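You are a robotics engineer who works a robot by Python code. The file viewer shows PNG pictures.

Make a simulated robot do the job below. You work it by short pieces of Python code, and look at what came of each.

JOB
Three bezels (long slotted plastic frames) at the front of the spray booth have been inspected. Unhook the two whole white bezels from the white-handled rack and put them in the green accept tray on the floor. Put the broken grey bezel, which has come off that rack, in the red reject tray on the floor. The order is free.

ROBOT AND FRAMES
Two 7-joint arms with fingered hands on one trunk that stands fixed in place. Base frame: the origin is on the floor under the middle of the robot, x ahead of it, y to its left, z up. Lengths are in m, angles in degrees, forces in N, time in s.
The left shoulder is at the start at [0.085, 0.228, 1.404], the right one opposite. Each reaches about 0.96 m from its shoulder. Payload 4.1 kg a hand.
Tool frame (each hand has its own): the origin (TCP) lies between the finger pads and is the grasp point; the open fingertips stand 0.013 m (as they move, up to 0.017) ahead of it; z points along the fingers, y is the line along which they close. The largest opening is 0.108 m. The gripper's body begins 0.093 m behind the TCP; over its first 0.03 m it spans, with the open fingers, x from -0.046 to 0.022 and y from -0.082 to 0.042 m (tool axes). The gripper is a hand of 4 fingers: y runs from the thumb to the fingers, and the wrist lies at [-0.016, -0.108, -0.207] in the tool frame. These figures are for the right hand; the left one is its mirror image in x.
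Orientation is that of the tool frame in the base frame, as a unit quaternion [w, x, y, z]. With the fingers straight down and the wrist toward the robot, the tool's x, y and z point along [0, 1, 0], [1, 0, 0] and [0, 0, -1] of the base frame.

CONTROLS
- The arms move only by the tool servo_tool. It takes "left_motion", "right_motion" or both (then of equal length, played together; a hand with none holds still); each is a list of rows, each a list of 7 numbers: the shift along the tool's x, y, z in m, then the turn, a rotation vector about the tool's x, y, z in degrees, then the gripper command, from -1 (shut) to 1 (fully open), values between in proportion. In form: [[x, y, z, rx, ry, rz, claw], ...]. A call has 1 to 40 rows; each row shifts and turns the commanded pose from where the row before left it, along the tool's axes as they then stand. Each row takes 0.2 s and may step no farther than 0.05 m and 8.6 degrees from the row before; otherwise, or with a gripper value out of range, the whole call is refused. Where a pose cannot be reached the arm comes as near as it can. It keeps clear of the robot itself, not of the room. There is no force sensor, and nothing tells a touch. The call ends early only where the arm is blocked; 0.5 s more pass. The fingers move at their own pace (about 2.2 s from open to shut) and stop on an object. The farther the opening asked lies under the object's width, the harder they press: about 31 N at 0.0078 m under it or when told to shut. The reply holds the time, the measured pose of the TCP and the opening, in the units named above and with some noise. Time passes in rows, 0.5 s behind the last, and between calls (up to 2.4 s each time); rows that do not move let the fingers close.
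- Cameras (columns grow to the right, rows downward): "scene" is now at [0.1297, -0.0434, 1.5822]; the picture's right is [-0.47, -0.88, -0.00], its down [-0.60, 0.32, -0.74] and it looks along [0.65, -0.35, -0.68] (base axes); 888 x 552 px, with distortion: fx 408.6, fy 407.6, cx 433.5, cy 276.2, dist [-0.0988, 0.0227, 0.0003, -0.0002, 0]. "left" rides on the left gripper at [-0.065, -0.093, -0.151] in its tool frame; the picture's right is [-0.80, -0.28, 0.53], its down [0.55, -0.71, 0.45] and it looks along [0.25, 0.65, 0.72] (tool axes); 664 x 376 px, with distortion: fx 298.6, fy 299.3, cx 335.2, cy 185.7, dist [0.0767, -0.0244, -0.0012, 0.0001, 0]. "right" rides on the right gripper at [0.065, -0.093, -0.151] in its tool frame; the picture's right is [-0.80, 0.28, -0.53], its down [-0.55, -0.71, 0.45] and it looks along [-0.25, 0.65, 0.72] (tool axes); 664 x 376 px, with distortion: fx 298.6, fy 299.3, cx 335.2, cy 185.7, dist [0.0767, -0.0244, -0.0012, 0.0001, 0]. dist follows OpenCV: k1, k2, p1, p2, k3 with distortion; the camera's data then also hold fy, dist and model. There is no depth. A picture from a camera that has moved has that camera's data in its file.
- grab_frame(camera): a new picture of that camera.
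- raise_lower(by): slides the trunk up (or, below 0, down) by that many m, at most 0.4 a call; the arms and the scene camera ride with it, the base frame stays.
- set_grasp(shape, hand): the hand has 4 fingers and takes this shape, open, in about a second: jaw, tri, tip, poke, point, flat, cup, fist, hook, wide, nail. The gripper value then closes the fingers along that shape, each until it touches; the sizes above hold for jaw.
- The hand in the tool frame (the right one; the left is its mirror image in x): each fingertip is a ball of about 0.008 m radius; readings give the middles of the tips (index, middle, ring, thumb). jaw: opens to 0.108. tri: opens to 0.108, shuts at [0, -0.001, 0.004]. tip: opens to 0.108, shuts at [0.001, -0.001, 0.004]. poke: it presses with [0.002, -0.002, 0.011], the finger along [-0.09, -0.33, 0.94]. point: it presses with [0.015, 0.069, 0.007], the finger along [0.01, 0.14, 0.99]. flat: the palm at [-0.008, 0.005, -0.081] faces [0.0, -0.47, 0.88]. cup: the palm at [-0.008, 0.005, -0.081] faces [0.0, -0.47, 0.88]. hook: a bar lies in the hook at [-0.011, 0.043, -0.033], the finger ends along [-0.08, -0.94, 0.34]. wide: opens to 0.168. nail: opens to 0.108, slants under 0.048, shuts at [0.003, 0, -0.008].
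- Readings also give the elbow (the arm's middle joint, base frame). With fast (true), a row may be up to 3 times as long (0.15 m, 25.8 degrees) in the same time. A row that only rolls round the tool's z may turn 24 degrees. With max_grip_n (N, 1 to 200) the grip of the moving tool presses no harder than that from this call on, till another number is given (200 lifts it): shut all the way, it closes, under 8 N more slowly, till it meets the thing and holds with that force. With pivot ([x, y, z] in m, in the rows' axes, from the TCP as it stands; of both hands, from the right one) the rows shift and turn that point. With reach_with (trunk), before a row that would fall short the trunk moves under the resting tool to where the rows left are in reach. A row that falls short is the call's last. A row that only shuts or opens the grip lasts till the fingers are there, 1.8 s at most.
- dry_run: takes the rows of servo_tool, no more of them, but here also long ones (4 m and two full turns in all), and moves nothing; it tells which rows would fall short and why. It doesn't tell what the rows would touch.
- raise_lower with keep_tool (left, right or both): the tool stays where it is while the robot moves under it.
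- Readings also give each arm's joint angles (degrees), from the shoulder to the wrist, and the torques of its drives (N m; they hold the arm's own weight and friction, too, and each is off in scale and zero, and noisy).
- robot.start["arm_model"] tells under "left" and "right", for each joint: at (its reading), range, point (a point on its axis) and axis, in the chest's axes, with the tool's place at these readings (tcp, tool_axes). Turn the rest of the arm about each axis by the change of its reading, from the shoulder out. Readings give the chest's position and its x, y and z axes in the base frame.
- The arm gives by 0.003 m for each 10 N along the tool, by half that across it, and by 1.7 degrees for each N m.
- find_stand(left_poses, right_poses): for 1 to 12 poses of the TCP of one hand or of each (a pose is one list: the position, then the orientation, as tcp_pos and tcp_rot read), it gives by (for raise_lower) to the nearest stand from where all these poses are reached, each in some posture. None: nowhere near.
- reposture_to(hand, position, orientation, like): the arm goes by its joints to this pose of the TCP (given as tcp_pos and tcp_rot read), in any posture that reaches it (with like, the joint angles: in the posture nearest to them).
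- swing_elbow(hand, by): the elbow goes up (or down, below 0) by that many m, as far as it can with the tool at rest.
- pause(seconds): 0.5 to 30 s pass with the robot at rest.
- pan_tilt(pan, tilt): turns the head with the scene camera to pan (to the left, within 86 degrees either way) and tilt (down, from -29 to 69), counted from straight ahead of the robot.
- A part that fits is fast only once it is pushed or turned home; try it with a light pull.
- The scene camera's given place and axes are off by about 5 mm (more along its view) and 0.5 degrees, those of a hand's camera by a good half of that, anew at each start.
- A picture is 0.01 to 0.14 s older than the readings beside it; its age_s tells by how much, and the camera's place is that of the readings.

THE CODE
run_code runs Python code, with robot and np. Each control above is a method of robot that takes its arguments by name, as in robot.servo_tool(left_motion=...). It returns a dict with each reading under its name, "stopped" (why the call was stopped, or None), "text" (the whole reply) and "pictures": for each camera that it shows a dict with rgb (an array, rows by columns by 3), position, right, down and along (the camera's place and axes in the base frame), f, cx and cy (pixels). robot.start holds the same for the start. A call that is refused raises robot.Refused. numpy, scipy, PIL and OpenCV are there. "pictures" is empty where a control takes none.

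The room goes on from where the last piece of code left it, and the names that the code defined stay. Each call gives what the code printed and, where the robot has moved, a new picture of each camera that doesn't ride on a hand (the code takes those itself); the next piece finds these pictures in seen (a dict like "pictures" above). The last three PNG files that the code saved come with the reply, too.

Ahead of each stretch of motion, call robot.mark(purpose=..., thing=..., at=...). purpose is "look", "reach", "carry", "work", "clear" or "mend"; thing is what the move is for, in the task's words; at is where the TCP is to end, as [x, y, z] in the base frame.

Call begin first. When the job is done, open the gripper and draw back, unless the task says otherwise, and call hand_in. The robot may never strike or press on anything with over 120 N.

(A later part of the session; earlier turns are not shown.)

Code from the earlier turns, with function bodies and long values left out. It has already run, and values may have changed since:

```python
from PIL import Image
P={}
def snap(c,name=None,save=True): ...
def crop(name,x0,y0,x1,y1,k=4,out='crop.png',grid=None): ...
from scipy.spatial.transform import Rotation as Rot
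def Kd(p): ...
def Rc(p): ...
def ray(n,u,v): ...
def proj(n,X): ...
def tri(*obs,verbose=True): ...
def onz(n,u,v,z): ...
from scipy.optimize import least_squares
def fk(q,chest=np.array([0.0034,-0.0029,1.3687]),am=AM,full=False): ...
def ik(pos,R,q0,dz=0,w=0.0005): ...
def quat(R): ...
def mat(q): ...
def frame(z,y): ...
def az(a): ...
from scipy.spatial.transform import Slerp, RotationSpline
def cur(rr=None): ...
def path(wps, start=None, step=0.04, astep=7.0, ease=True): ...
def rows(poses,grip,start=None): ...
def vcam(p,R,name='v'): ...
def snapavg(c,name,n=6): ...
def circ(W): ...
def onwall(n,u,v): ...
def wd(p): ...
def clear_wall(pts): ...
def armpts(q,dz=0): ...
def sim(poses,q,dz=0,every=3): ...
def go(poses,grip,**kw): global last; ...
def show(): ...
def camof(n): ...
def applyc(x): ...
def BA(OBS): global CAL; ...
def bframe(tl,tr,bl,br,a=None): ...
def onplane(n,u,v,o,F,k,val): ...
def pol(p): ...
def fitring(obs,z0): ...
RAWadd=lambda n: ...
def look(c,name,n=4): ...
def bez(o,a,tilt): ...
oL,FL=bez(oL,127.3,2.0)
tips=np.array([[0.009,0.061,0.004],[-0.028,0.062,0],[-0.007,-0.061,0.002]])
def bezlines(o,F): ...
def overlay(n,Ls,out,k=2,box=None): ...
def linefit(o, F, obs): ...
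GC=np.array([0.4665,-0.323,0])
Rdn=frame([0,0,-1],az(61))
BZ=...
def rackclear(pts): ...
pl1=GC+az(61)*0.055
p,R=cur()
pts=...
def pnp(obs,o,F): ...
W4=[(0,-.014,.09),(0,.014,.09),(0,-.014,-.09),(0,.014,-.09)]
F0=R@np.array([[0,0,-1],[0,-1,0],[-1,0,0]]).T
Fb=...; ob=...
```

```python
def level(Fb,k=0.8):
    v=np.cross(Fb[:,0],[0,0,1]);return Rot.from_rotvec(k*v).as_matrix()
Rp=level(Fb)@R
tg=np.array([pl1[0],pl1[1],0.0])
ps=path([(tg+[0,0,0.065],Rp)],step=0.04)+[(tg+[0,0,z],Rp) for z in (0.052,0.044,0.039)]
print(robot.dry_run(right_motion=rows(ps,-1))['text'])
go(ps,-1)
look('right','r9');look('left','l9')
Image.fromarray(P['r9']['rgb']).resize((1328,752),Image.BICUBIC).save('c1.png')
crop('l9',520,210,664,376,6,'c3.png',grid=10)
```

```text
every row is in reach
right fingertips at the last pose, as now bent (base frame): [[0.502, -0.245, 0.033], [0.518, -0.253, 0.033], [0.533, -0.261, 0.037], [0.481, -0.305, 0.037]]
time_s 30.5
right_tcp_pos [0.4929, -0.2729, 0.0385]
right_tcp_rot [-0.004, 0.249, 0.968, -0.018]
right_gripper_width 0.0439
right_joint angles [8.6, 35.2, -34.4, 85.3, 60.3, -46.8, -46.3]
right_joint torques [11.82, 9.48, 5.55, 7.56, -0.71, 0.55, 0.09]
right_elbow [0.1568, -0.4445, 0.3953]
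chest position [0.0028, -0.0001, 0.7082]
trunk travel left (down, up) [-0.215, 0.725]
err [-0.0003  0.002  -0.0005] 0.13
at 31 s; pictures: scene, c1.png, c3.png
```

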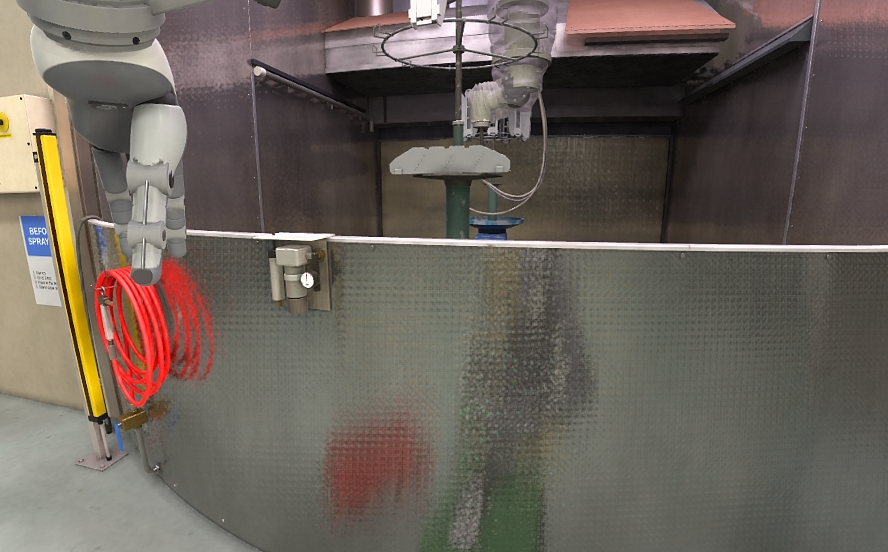

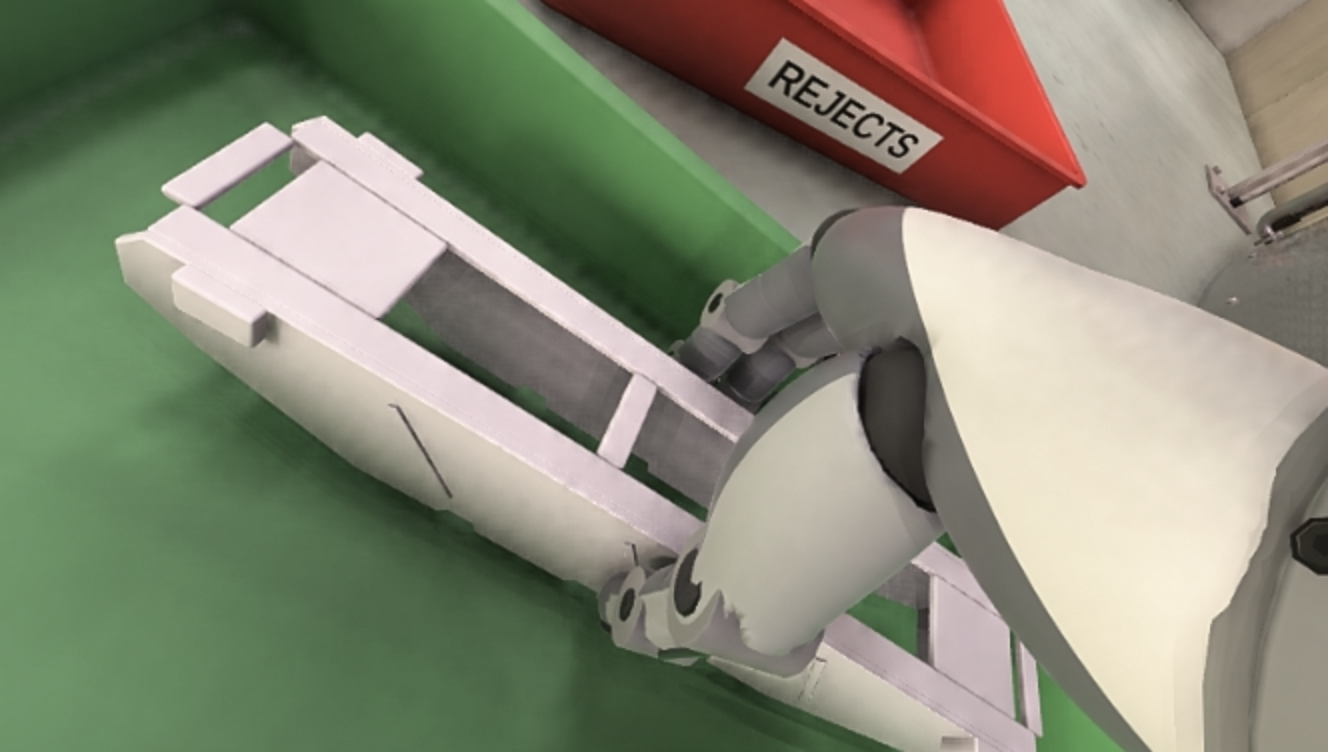

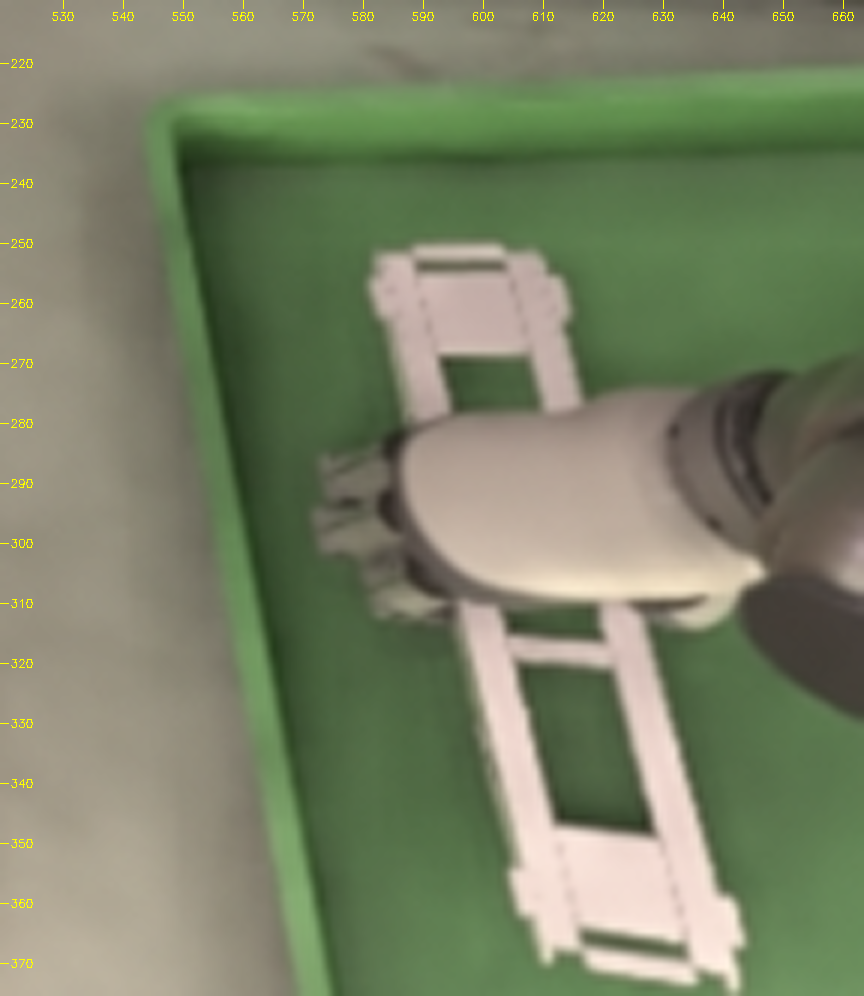

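```python
last=robot.servo_tool(right_motion=[[0,0,0.003,0,0,0,-1]]);show()
look('right','r10')
robot.mark(purpose='clear',thing='whole white bezel in the green accept tray',at=[float(pl1[0]),float(pl1[1]),0.2])
last=robot.servo_tool(right_motion=[[0,0,0,0,0,0,0.5]]);show()
look('right','r11')
ims=[P[k]['rgb'][40:300,40:380] for k in('r9','r10','r11')]
Image.fromarray(np.hstack(ims)).resize((1530,390),Image.BICUBIC).save('c1.png')
```

```text
time_s 32.0
right_tcp_pos [0.4952, -0.2755, 0.0349]
right_tcp_rot [-0.004, 0.249, 0.968, -0.019]
right_gripper_width 0.0439
right_joint angles [8.9, 34.9, -34.5, 84.3, 60.7, -46.4, -47.0]
right_joint torques [11.93, 8.64, 5.82, 7.5, -0.7, 0.51, 0.06]
right_elbow [0.1558, -0.4421, 0.3921]
chest position [0.0028, -0.0001, 0.7082]
trunk travel left (down, up) [-0.215, 0.725]
time_s 33.5
right_tcp_pos [0.495, -0.2756, 0.0351]
right_tcp_rot [-0.004, 0.249, 0.968, -0.019]
right_gripper_width 0.0805
right_joint angles [8.9, 34.9, -34.5, 84.3, 60.7, -46.5, -47.0]
right_joint torques [11.9, 9.02, 5.33, 7.33, -0.66, 0.47, 0.0]
right_elbow [0.1558, -0.4421, 0.3921]
chest position [0.0027, -0.0001, 0.7082]
trunk travel left (down, up) [-0.215, 0.725]
at 34 s; pictures: scene, c1.png
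```

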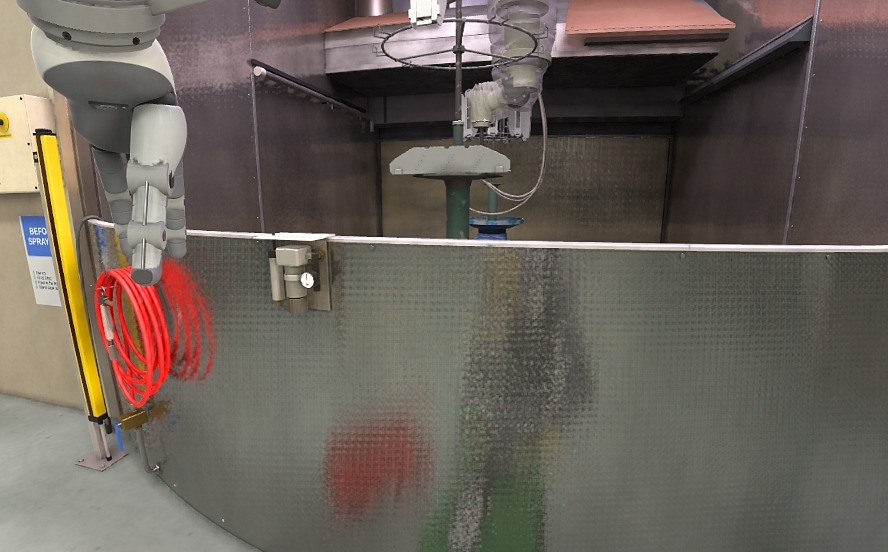

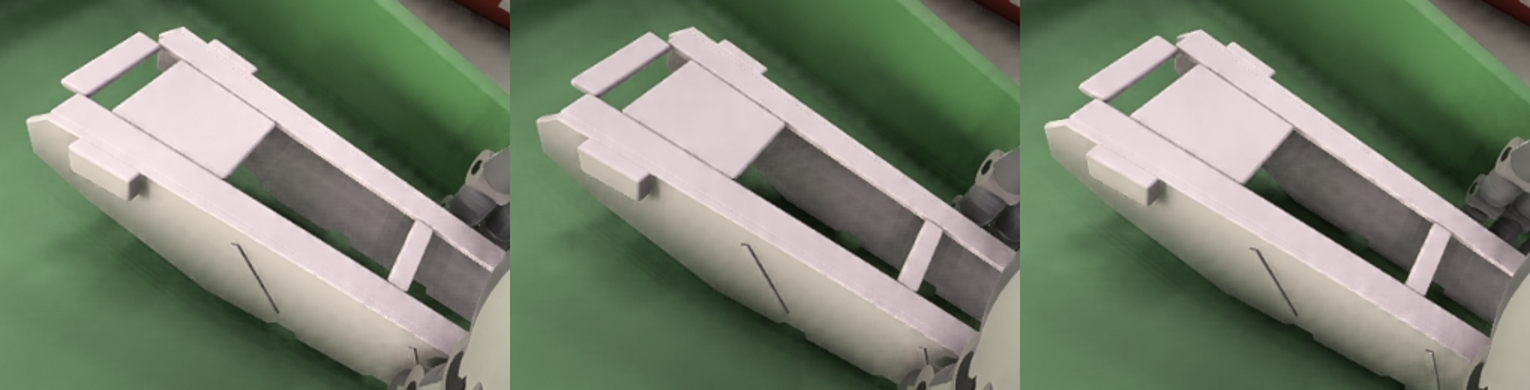

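```python
p,R=cur()
ps=path([(p+[0,0,0.10],R),(p+[0,0,0.20],R)],step=0.04)
go(ps,np.r_[[0.5]*3,[0.67]*(len(ps)-3)])
look('left','l12')
crop('l12',520,210,664,376,5,'c3.png',grid=10)
gL=(oL+FL@[-0.026,-0.001,0.0],frame(-FL[:,0],-FL[:,1]))
preL=(gL[0]+FL[:,0]*0.09,gL[1])
robot.mark(purpose='reach',thing='second whole white bezel',at=[float(x) for x in gL[0]])
last=robot.raise_lower(by=0.4);print(last['stopped']);show()
look('scene','s12')
overlay('s12',bezlines(oL,FL),'c2.png',4,(360,50,560,260))
p,R=cur();s3=Slerp([0,1],Rot.from_matrix([R,gL[1]]))
ps=path([(np.array([0.54,-0.28,0.98]),s3(0.3).as_matrix()),(np.array([0.65,-0.30,1.28]),s3(0.8).as_matrix()),preL],step=0.046)
ps+=path([gL],start=preL,step=0.03)
dz=last['chest position'][2]-1.3687
q=sim(ps,last['right_joint angles'],dz)
print(len(ps),robot.dry_run(right_motion=rows(ps,0.67))['text'])
for a,b in ps: print(np.round(clear_wall(a+tips@b.T)[0],3),((a+tips@b.T-oL)@FL)[:,0].min().round(3),end=' | ')
```

```text
time_s 35.4
right_tcp_pos [0.4947, -0.2739, 0.2364]
right_tcp_rot [-0.003, 0.249, 0.968, -0.02]
right_gripper_width 0.0903
right_joint angles [7.6, 47.4, -25.3, 116.7, 59.7, -64.9, -24.7]
right_joint torques [11.63, 11.05, 6.99, 6.71, -0.79, 0.57, -0.04]
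right_elbow [0.1479, -0.5109, 0.4461]
chest position [0.0021, -0.0015, 0.7074]
trunk travel left (down, up) [-0.215, 0.725]
err [-0.0003  0.0017  0.0013] 0.16
None
time_s 40.8
right_tcp_pos [0.4944, -0.2742, 0.6345]
right_tcp_rot [-0.004, 0.249, 0.968, -0.019]
right_gripper_width 0.0903
right_joint angles [7.3, 47.2, -25.1, 116.7, 59.7, -65.0, -24.9]
right_joint torques [11.92, 11.48, 7.04, 7.46, -0.83, 0.59, 0.07]
right_elbow [0.1453, -0.5081, 0.8429]
chest position [0.0035, -0.0009, 1.1086]
trunk travel left (down, up) [-0.615, 0.325]
0 [ 0.495 -0.274  0.656] [  8.  48. -25. 119.  58. -66. -23.] 0.0 0.0 wall [0.228 0.9  ]
3 [ 0.507 -0.276  0.787] [ 13.  53. -20. 135.  54. -77. -10.] 0.0 0.0 wall [0.251 0.822]
6 [ 0.528 -0.278  0.917] [  26.   39.   -5.  141.   51. -108.  -12.] 0.0003 0.1 wall [0.235 0.715]
9 [ 0.555 -0.282  1.045] [  44.   49.  -11.  141.   53. -112.   -5.] 0.0032 0.7 wall [0.252 0.629]
12 [ 0.596 -0.288  1.17 ] [  62.   55.  -22.  136.   45. -112.   -8.] 0.0 0.0 wall [0.278 0.579]
15 [ 0.653 -0.301  1.284] [  74.   57.  -32.  124.   30. -104.  -19.] 0.0 0.0 wall [0.323 0.508]
18 [ 0.73  -0.361  1.37 ] [ 79.  60. -36. 105.  21. -85. -30.] 0.0 0.0 wall [0.348 0.41 ]
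21 [ 0.778 -0.41   1.402] [ 80.  60. -38.  93.  18. -71. -35.] 0.0 0.0 wall [0.354 0.375]
24 [ 0.819 -0.464  1.404] [ 81.  60. -38.  81.  20. -60. -39.] 0.0 0.0 wall [0.358 0.369]
25 [ 0.826 -0.473  1.405] [ 81.  60. -38.  78.  21. -58. -40.] 0.0 0.0 wall [0.359 0.368]
26 every row is in reach
right fingertips at the last pose, as now bent (base frame): [[0.868, -0.447, 1.397], [0.869, -0.446, 1.416], [0.866, -0.443, 1.433], [0.784, -0.509, 1.412]]
0.239 0.328 | 0.238 0.325 | 0.235 0.321 | 0.232 0.317 | 0.227 0.312 | 0.223 0.306 | 0.22 0.3 | 0.225 0.294 | 0.238 0.287 | 0.256 0.281 | 0.278 0.273 | 0.297 0.263 | 0.32 0.253 | 0.346 0.241 | 0.374 0.227 | 0.401 0.212 | 0.426 0.186 | 0.449 0.154 | 0.47 0.118 | 0.492 0.08 | 0.503 0.06 | 0.503 0.049 | 0.505 0.026 | 0.507 0.004 | 0.511 -0.019 | 0.513 -0.03 |
at 41 s; pictures: scene, c3.png, c2.png
```

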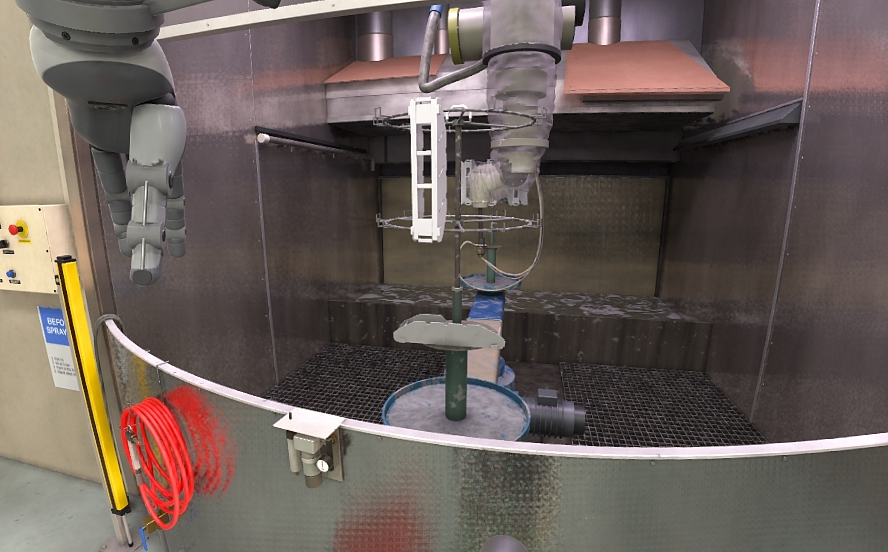

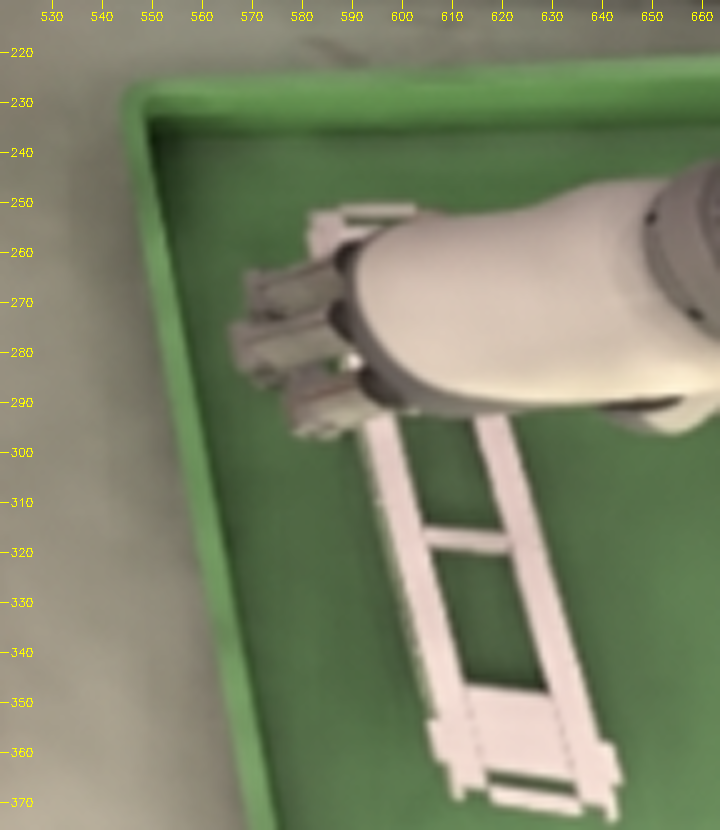

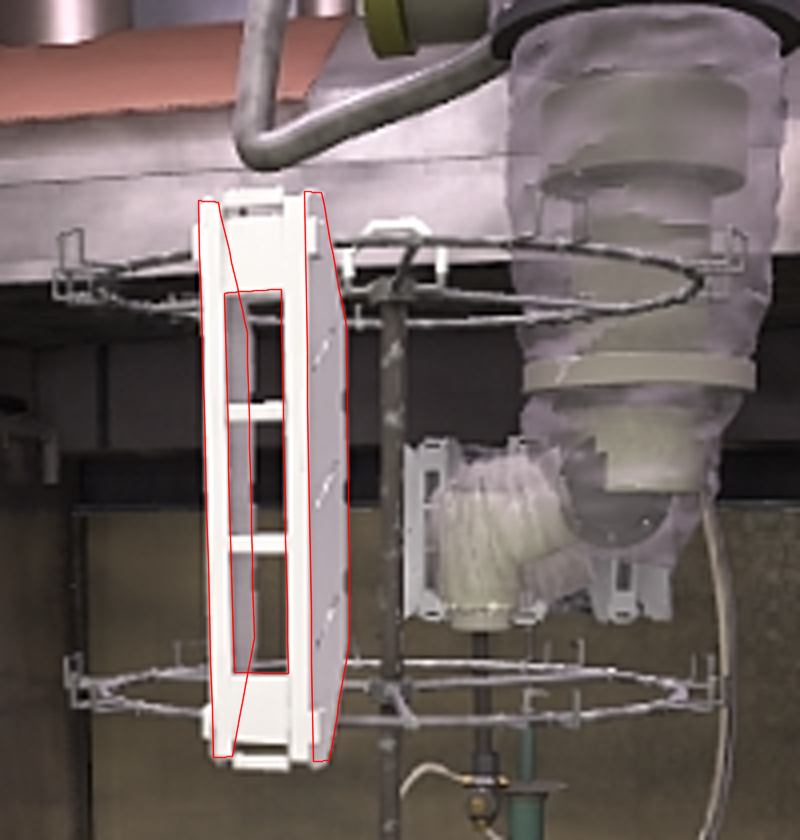

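```python
ps=path([(np.array([0.62,-0.26,0.96]),s3(0.5).as_matrix()),(np.array([0.70,-0.30,1.27]),s3(0.92).as_matrix()),preL],step=0.046)
ps+=path([gL],start=preL,step=0.03)
q=sim(ps,last['right_joint angles'],dz,every=2)
d=robot.dry_run(right_motion=rows(ps,0.67));print(len(ps),d['text'])
for a,b in ps: print(np.round(clear_wall(a+tips@b.T)[0],3),((a+tips@b.T-oL)@FL)[:,0].min().round(3),end=' | ')
```

```text
0 [ 0.504 -0.272  0.655] [  8.  47. -25. 119.  56. -66. -22.] 0.0 0.0 wall [0.228 0.9  ]
2 [ 0.539 -0.264  0.737] [ 14.  47. -26. 127.  45. -74. -14.] 0.0 0.0 wall [0.235 0.868]
4 [ 0.572 -0.261  0.821] [ 22.  47. -27. 132.  36. -83.  -8.] 0.0 0.0 wall [0.214 0.806]
6 [ 0.603 -0.26   0.906] [ 33.  47. -30. 134.  29. -91.  -7.] 0.0 0.0 wall [0.194 0.754]
8 [ 0.629 -0.261  0.992] [ 43.  48. -32. 133.  24. -98.  -8.] 0.0 0.0 wall [0.202 0.708]
10 [ 0.65  -0.266  1.079] [  53.   49.  -34.  131.   21. -101.  -11.] 0.0 0.0 wall [0.245 0.663]
12 [ 0.67  -0.278  1.167] [  62.   51.  -36.  127.   18. -101.  -16.] 0.0 0.0 wall [0.268 0.611]
14 [ 0.693 -0.295  1.252] [ 69.  54. -38. 120.  14. -96. -21.] 0.0 0.0 wall [0.293 0.538]
16 [ 0.726 -0.33   1.327] [ 75.  56. -37. 110.  14. -88. -27.] 0.0 0.0 wall [0.322 0.456]
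18 [ 0.762 -0.386  1.388] [ 79.  59. -37.  98.  17. -76. -34.] 0.0 0.0 wall [0.345 0.391]
20 [ 0.778 -0.41   1.402] [ 80.  59. -37.  93.  18. -71. -36.] 0.0 0.0 wall [0.351 0.375]
22 [ 0.805 -0.446  1.403] [ 80.  59. -37.  85.  19. -64. -39.] 0.0 0.0 wall [0.353 0.371]
24 [ 0.826 -0.473  1.405] [ 81.  59. -37.  78.  20. -59. -41.] 0.0 0.0 wall [0.356 0.368]
25 every row is in reach
right fingertips at the last pose, as now bent (base frame): [[0.868, -0.447, 1.397], [0.869, -0.446, 1.416], [0.867, -0.443, 1.433], [0.784, -0.509, 1.412]]
0.234 0.325 | 0.225 0.317 | 0.216 0.308 | 0.207 0.3 | 0.198 0.291 | 0.189 0.283 | 0.181 0.275 | 0.184 0.267 | 0.198 0.259 | 0.213 0.251 | 0.234 0.243 | 0.262 0.233 | 0.293 0.222 | 0.327 0.21 | 0.363 0.195 | 0.399 0.176 | 0.43 0.148 | 0.46 0.115 | 0.489 0.079 | 0.503 0.06 | 0.503 0.049 | 0.505 0.026 | 0.507 0.004 | 0.511 -0.019 | 0.513 -0.03 |
at 41 s; pictures: scene
```

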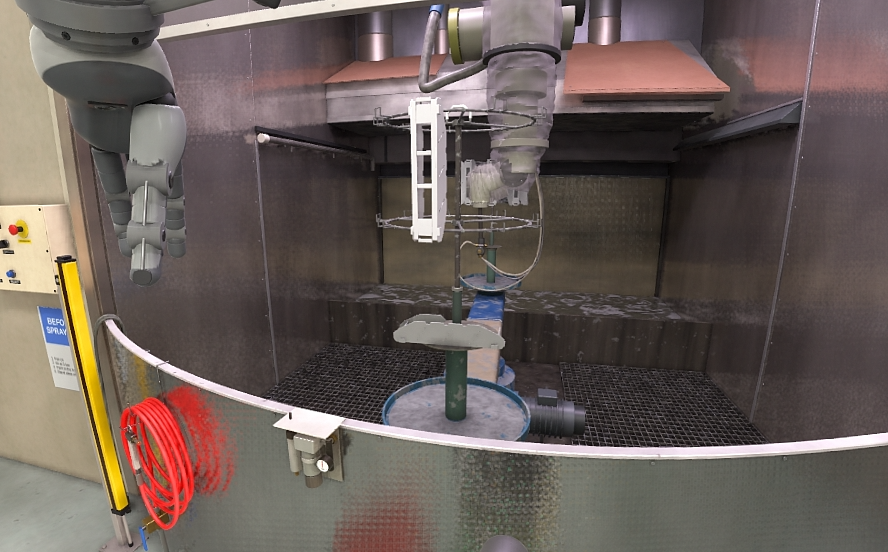

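```python
go(ps,0.67)
look('right','r13');look('scene','s13')
overlay('r13',bezlines(oL,FL),'c1.png')
crop('r13',50,45,350,270,4,'c2.png',grid=10)
crop('r13',400,260,540,376,7,'c3.png',grid=10)
```

```text
time_s 47.0
right_tcp_pos [0.8245, -0.4739, 1.4041]
right_tcp_rot [0.645, 0.309, 0.622, -0.318]
right_gripper_width 0.0899
right_joint angles [80.8, 59.7, -36.3, 79.7, 20.3, -59.6, -41.4]
right_joint torques [24.41, 8.92, 7.6, 1.9, -1.23, 0.81, -0.02]
right_elbow [0.388, -0.4767, 1.177]
chest position [0.0044, -0.0005, 1.107]
trunk travel left (down, up) [-0.615, 0.325]
err [-0.001  -0.0008 -0.0004] 0.18
at 47 s; pictures: scene, c1.png, c2.png, c3.png
```

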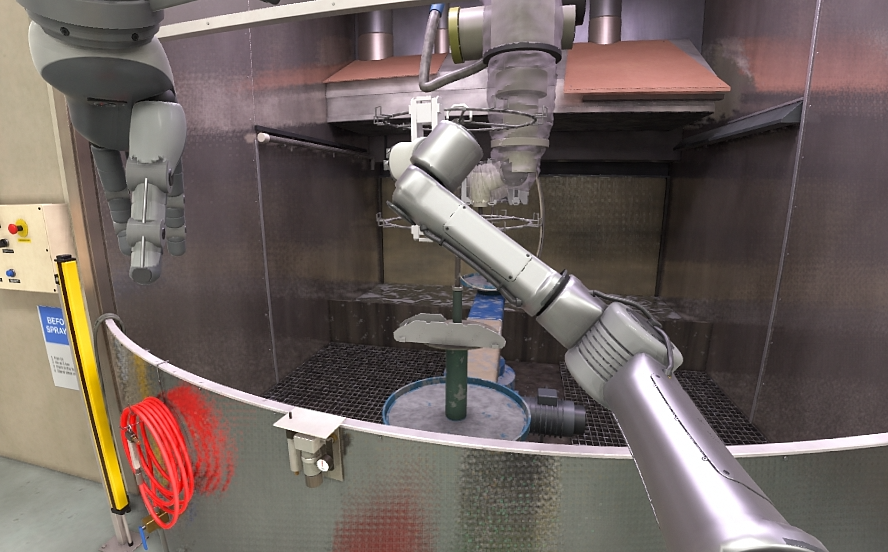

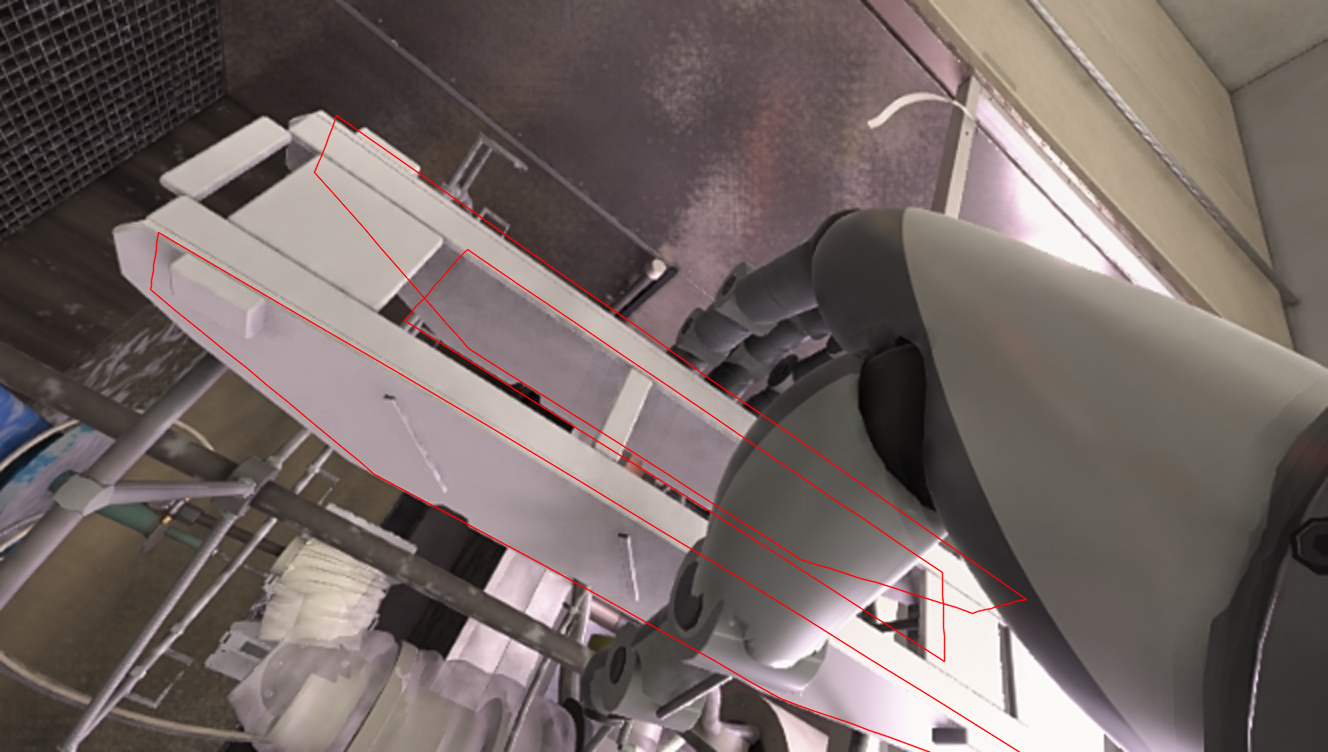

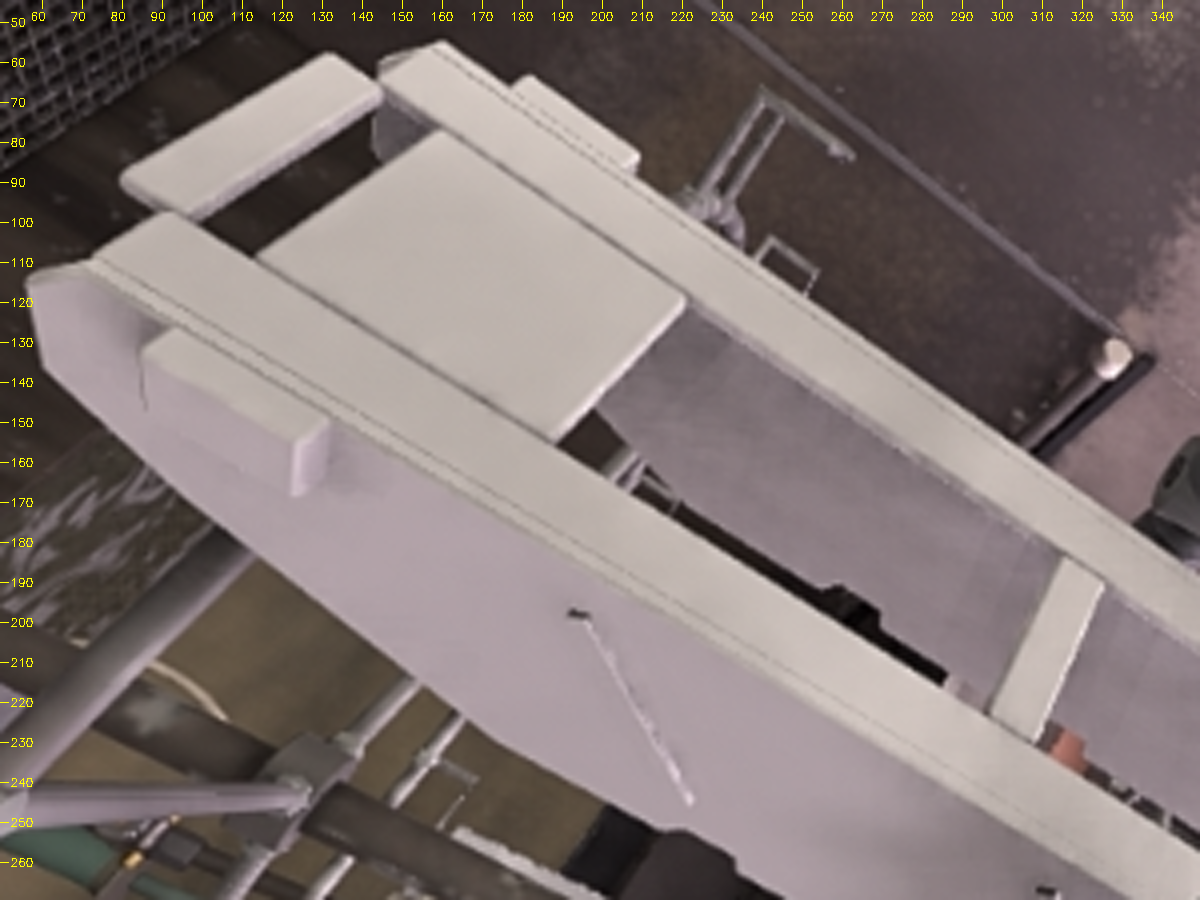

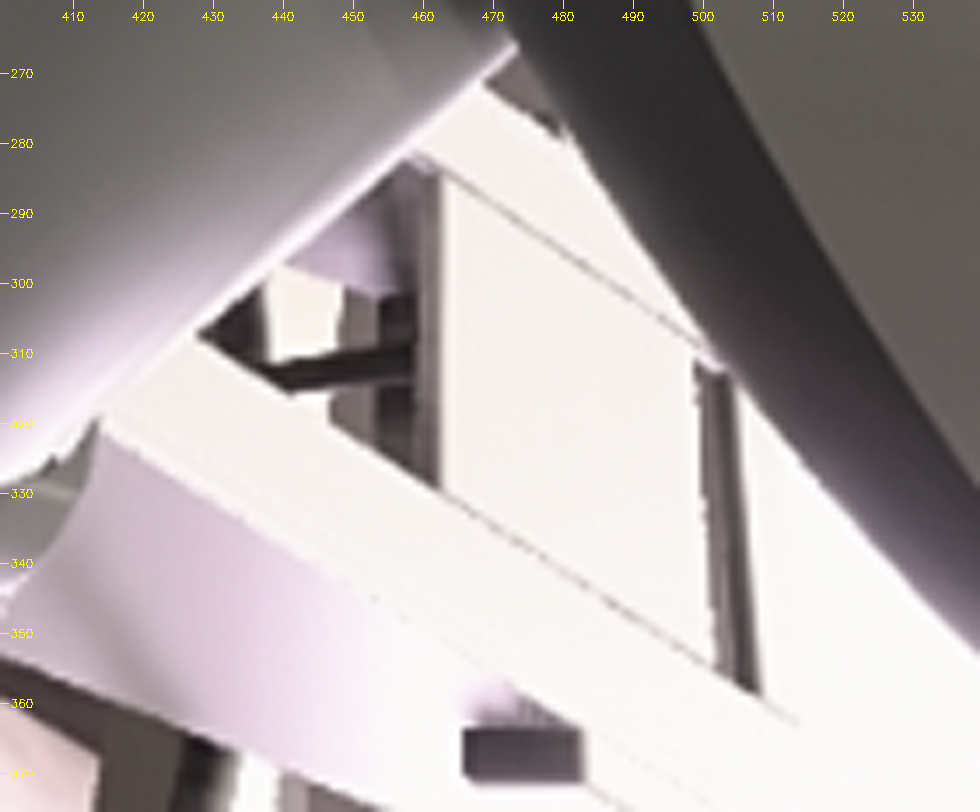

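```python
last=robot.servo_tool(right_motion=[[0.001,0.001,0,0,0,0,0.4],[0,0,0,0,0,0,-1]],max_grip_n=20)
show();print(last['stopped'],last['right_fingertips'])
look('right','r14')
assert 0.04<last['right_gripper_width']<0.056
p,R=cur();nL=az(127.3)
top=p+np.array([0,0,0.12])
dR=Rot.from_rotvec(np.radians(-0.9)*az(127.3+90)).as_matrix()
p1=top+dR@(p-top);R1=dR@R
ps=[(p1+[0,0,0.004],R1),(p1+[0,0,0.011],R1),(p1+[0,0,0.019],R1),(p1+[0,0,0.026],R1)]
robot.mark(purpose='work',thing='second whole white bezel (lift it off its hooks)',at=[float(x) for x in ps[-1][0]])
go(ps,-1)
look('right','r15');look('scene','s15')
Image.fromarray(P['r14']['rgb']).resize((1328,752),Image.BICUBIC).save('c1.png')
Image.fromarray(P['r15']['rgb']).resize((1328,752),Image.BICUBIC).save('c2.png')
overlay('s15',bezlines(oL,FL),'c3.png',4,(360,50,560,260))
```

```text
time_s 49.5
right_tcp_pos [0.8259, -0.4737, 1.4046]
right_tcp_rot [0.645, 0.309, 0.622, -0.319]
right_gripper_width 0.0442
right_joint angles [81.0, 59.5, -36.5, 79.3, 20.2, -59.4, -41.5]
right_joint torques [24.46, 8.1, 7.61, 2.0, -1.25, 0.67, 0.08]
right_elbow [0.3883, -0.4734, 1.18]
chest position [0.0044, -0.0004, 1.107]
trunk travel left (down, up) [-0.615, 0.325]
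None [[0.009, 0.0285, 0.004], [-0.009, 0.0295, 0.0035], [-0.0273, 0.0289, -0.0004], [-0.0023, -0.0343, 0.004]]
time_s 50.8
right_tcp_pos [0.8248, -0.4739, 1.431]
right_tcp_rot [0.641, 0.312, 0.627, -0.315]
right_gripper_width 0.0442
right_joint angles [85.2, 58.7, -36.9, 76.0, 23.0, -60.6, -44.2]
right_joint torques [25.03, 8.48, 7.55, 2.6, -1.53, 1.06, -0.01]
right_elbow [0.3894, -0.463, 1.1976]
chest position [0.0045, -0.0004, 1.107]
trunk travel left (down, up) [-0.615, 0.325]
err [ 0.     -0.0017  0.0004] 0.21
at 51 s; pictures: scene, c1.png, c2.png, c3.png
```

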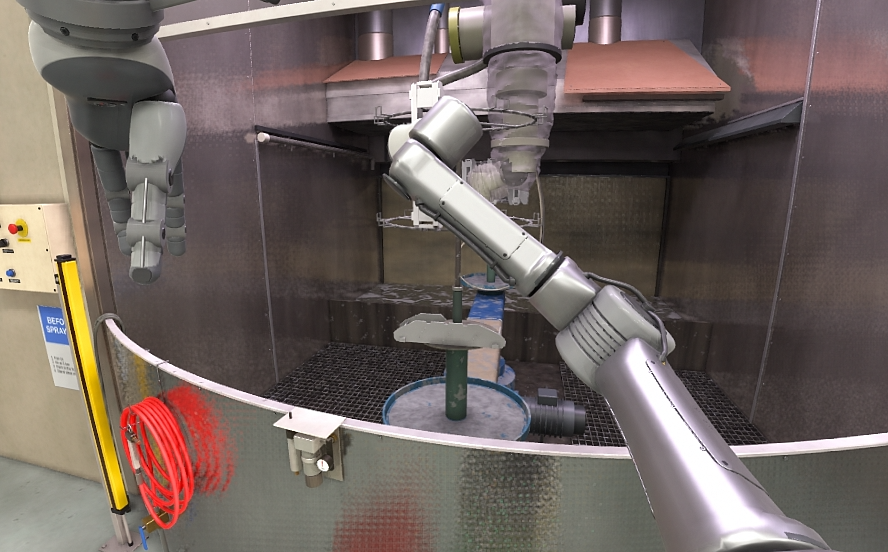

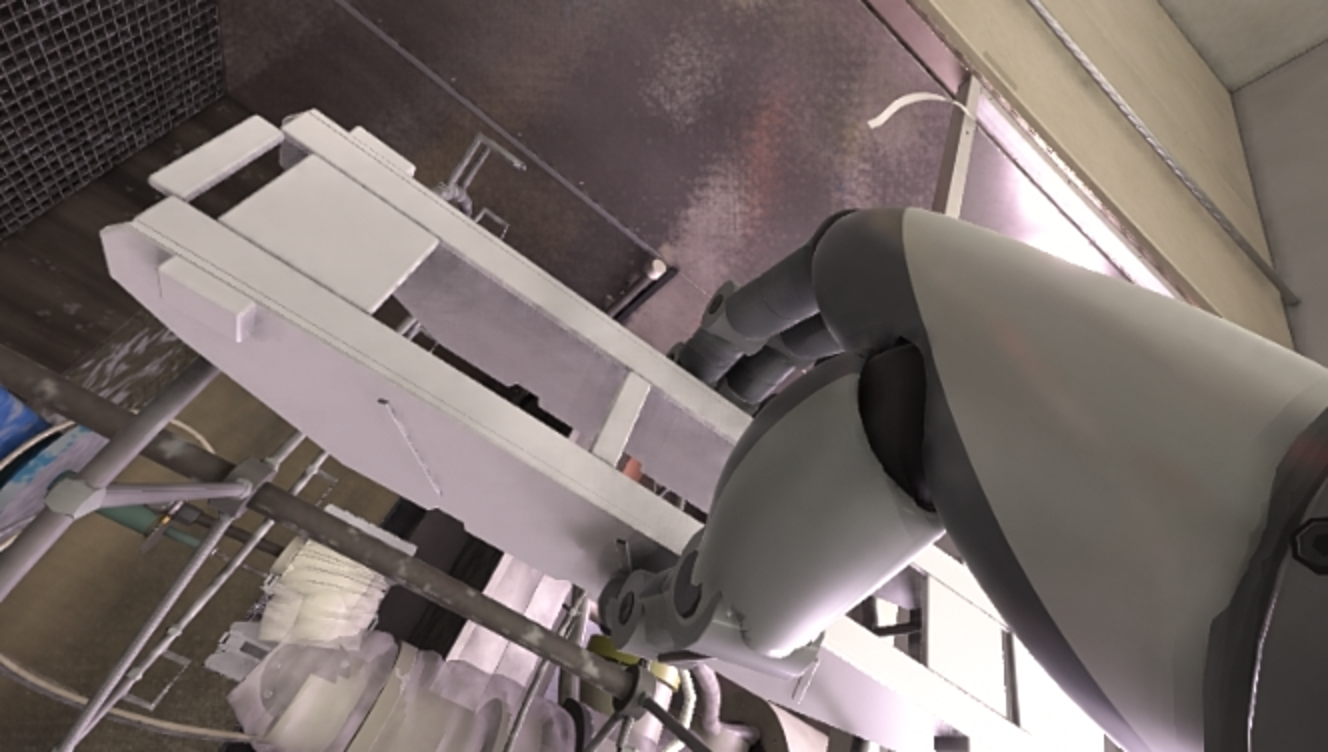

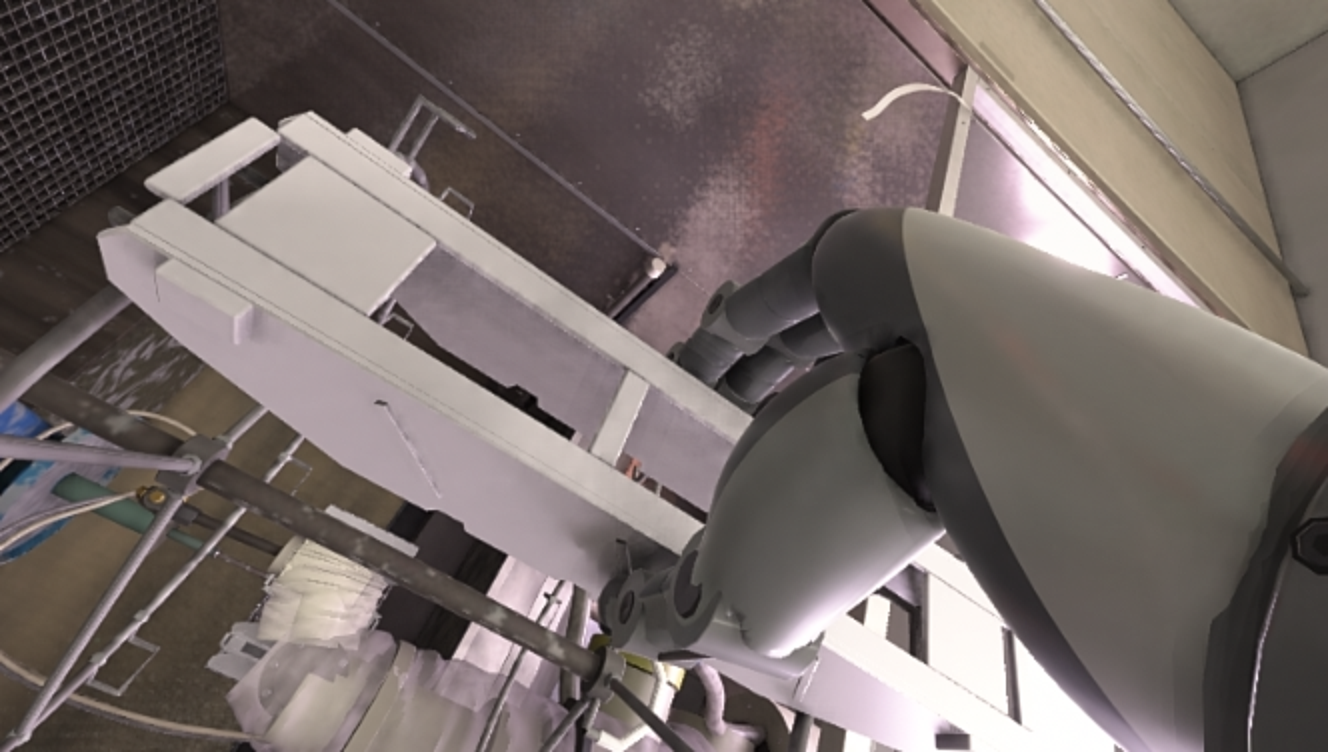

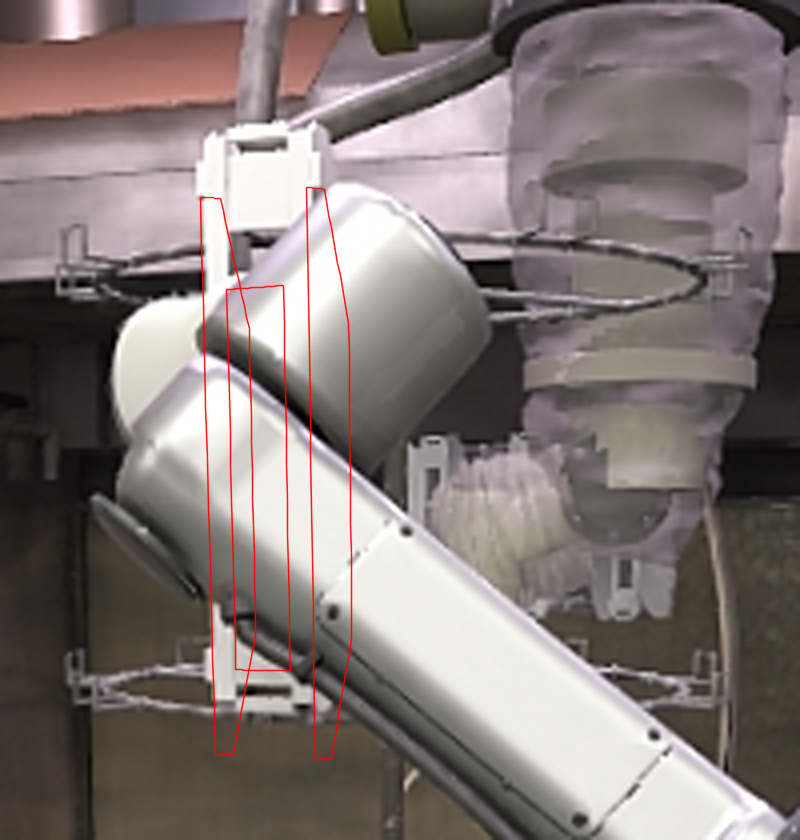

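```python
p,R=cur()
out1=(p+nL*0.03+[0,0,0.002],R)
pl2=GC-az(61)*0.055
ps1=path([out1],step=0.0105,ease=False)+[(p+nL*0.058+[0,0,0.002],R)]
robot.mark(purpose='carry',thing='second whole white bezel to the green accept tray',at=[float(pl2[0]),float(pl2[1]),0.034])
go(ps1,-1)
look('right','r16')
Image.fromarray(P['r16']['rgb']).resize((1328,752),Image.BICUBIC).save('c1.png')
p,R=cur();s4=Slerp([0,1],Rot.from_matrix([R,Rdn]))
ps2=path([(p+nL*0.045+[0,0,-0.01],s4(0.01).as_matrix()),(np.array([0.69,-0.31,1.27]),s4(0.08).as_matrix()),(np.array([0.585,-0.29,0.98]),s4(0.42).as_matrix()),(pl2+[0,0,0.62],Rdn)],step=0.046)
q=sim(ps2,last['right_joint angles'],dz,every=2)
for a,b in ps2: 
    B=a+BZ@b.T;print(round(rackclear(B),3),np.round(clear_wall(B)[0],3),end=' | ')
print(len(ps2),robot.dry_run(right_motion=rows(ps2,-1))['text'])
```

```text
time_s 52.9
right_tcp_pos [0.7885, -0.4298, 1.434]
right_tcp_rot [0.641, 0.312, 0.627, -0.315]
right_gripper_width 0.0434
right_joint angles [84.6, 59.5, -36.9, 86.6, 21.6, -69.5, -39.7]
right_joint torques [23.93, 7.79, 7.87, 1.18, -1.54, 0.95, -0.04]
right_elbow [0.3889, -0.4677, 1.1997]
chest position [0.0051, -0.0019, 1.1099]
trunk travel left (down, up) [-0.615, 0.325]
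err [-0.0012 -0.002   0.001 ] 0.0
0 [ 0.775 -0.412  1.431] [ 84.  59. -37.  89.  21. -72. -38.] 0.0 0.0 wall [0.371 0.345]
2 [ 0.732 -0.353  1.382] [ 80.  58. -37. 104.  20. -85. -31.] 0.0 0.0 wall [0.351 0.4  ]
4 [ 0.703 -0.318  1.304] [ 73.  57. -38. 116.  16. -92. -24.] 0.0 0.0 wall [0.316 0.483]
6 [ 0.671 -0.304  1.221] [ 65.  56. -36. 126.  17. -98. -18.] 0.0 0.0 wall [0.285 0.568]
8 [ 0.64  -0.296  1.136] [  55.   55.  -34.  134.   19. -100.  -12.] 0.0 0.0 wall [0.262 0.638]
10 [ 0.611 -0.291  1.051] [ 45.  55. -33. 139.  20. -99.  -7.] 0.0 0.0 wall [0.231 0.694]
12 [ 0.58  -0.29   0.966] [  29.   36.  -19.  141.   15. -103.  -24.] 0.0001 0.0 wall [0.203 0.743]
14 [ 0.547 -0.297  0.882] [  17.   25.   -9.  141.   20. -103.  -33.] 0.0 0.0 wall [0.207 0.784]
16 [ 0.514 -0.313  0.8  ] [  7.  24.  -2. 138.  32. -98. -37.] 0.0 0.0 wall [0.22  0.832]
18 [ 0.481 -0.335  0.719] [ -0.  23.   5. 130.  44. -93. -43.] 0.0 0.0 wall [0.229 0.888]
20 [ 0.448 -0.363  0.64 ] [ -4.  24.  10. 118.  56. -92. -52.] 0.0 0.0 wall [0.209 0.903]
21 [ 0.44  -0.371  0.62 ] [ -4.  24.  10. 114.  59. -92. -54.] 0.0 0.0 wall [0.198 0.903]
0.013 0.405 | 0.055 0.388 | 0.085 0.358 | 0.108 0.325 | 0.126 0.292 | 0.14 0.262 | 0.149 0.24 | 0.158 0.225 | 0.175 0.209 | 0.183 0.193 | 0.202 0.187 | 0.23 0.191 | 0.264 0.158 | 0.301 0.134 | 0.34 0.124 | 0.382 0.099 | 0.427 0.096 | 0.475 0.095 | 0.524 0.095 | 0.574 0.095 | 0.626 0.097 | 0.651 0.098 | 22 every row is in reach
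right fingertips at the last pose, as now bent (base frame): [[0.446, -0.338, 0.616], [0.461, -0.347, 0.616], [0.476, -0.355, 0.62], [0.425, -0.398, 0.617]]
at 53 s; pictures: scene, c1.png
```

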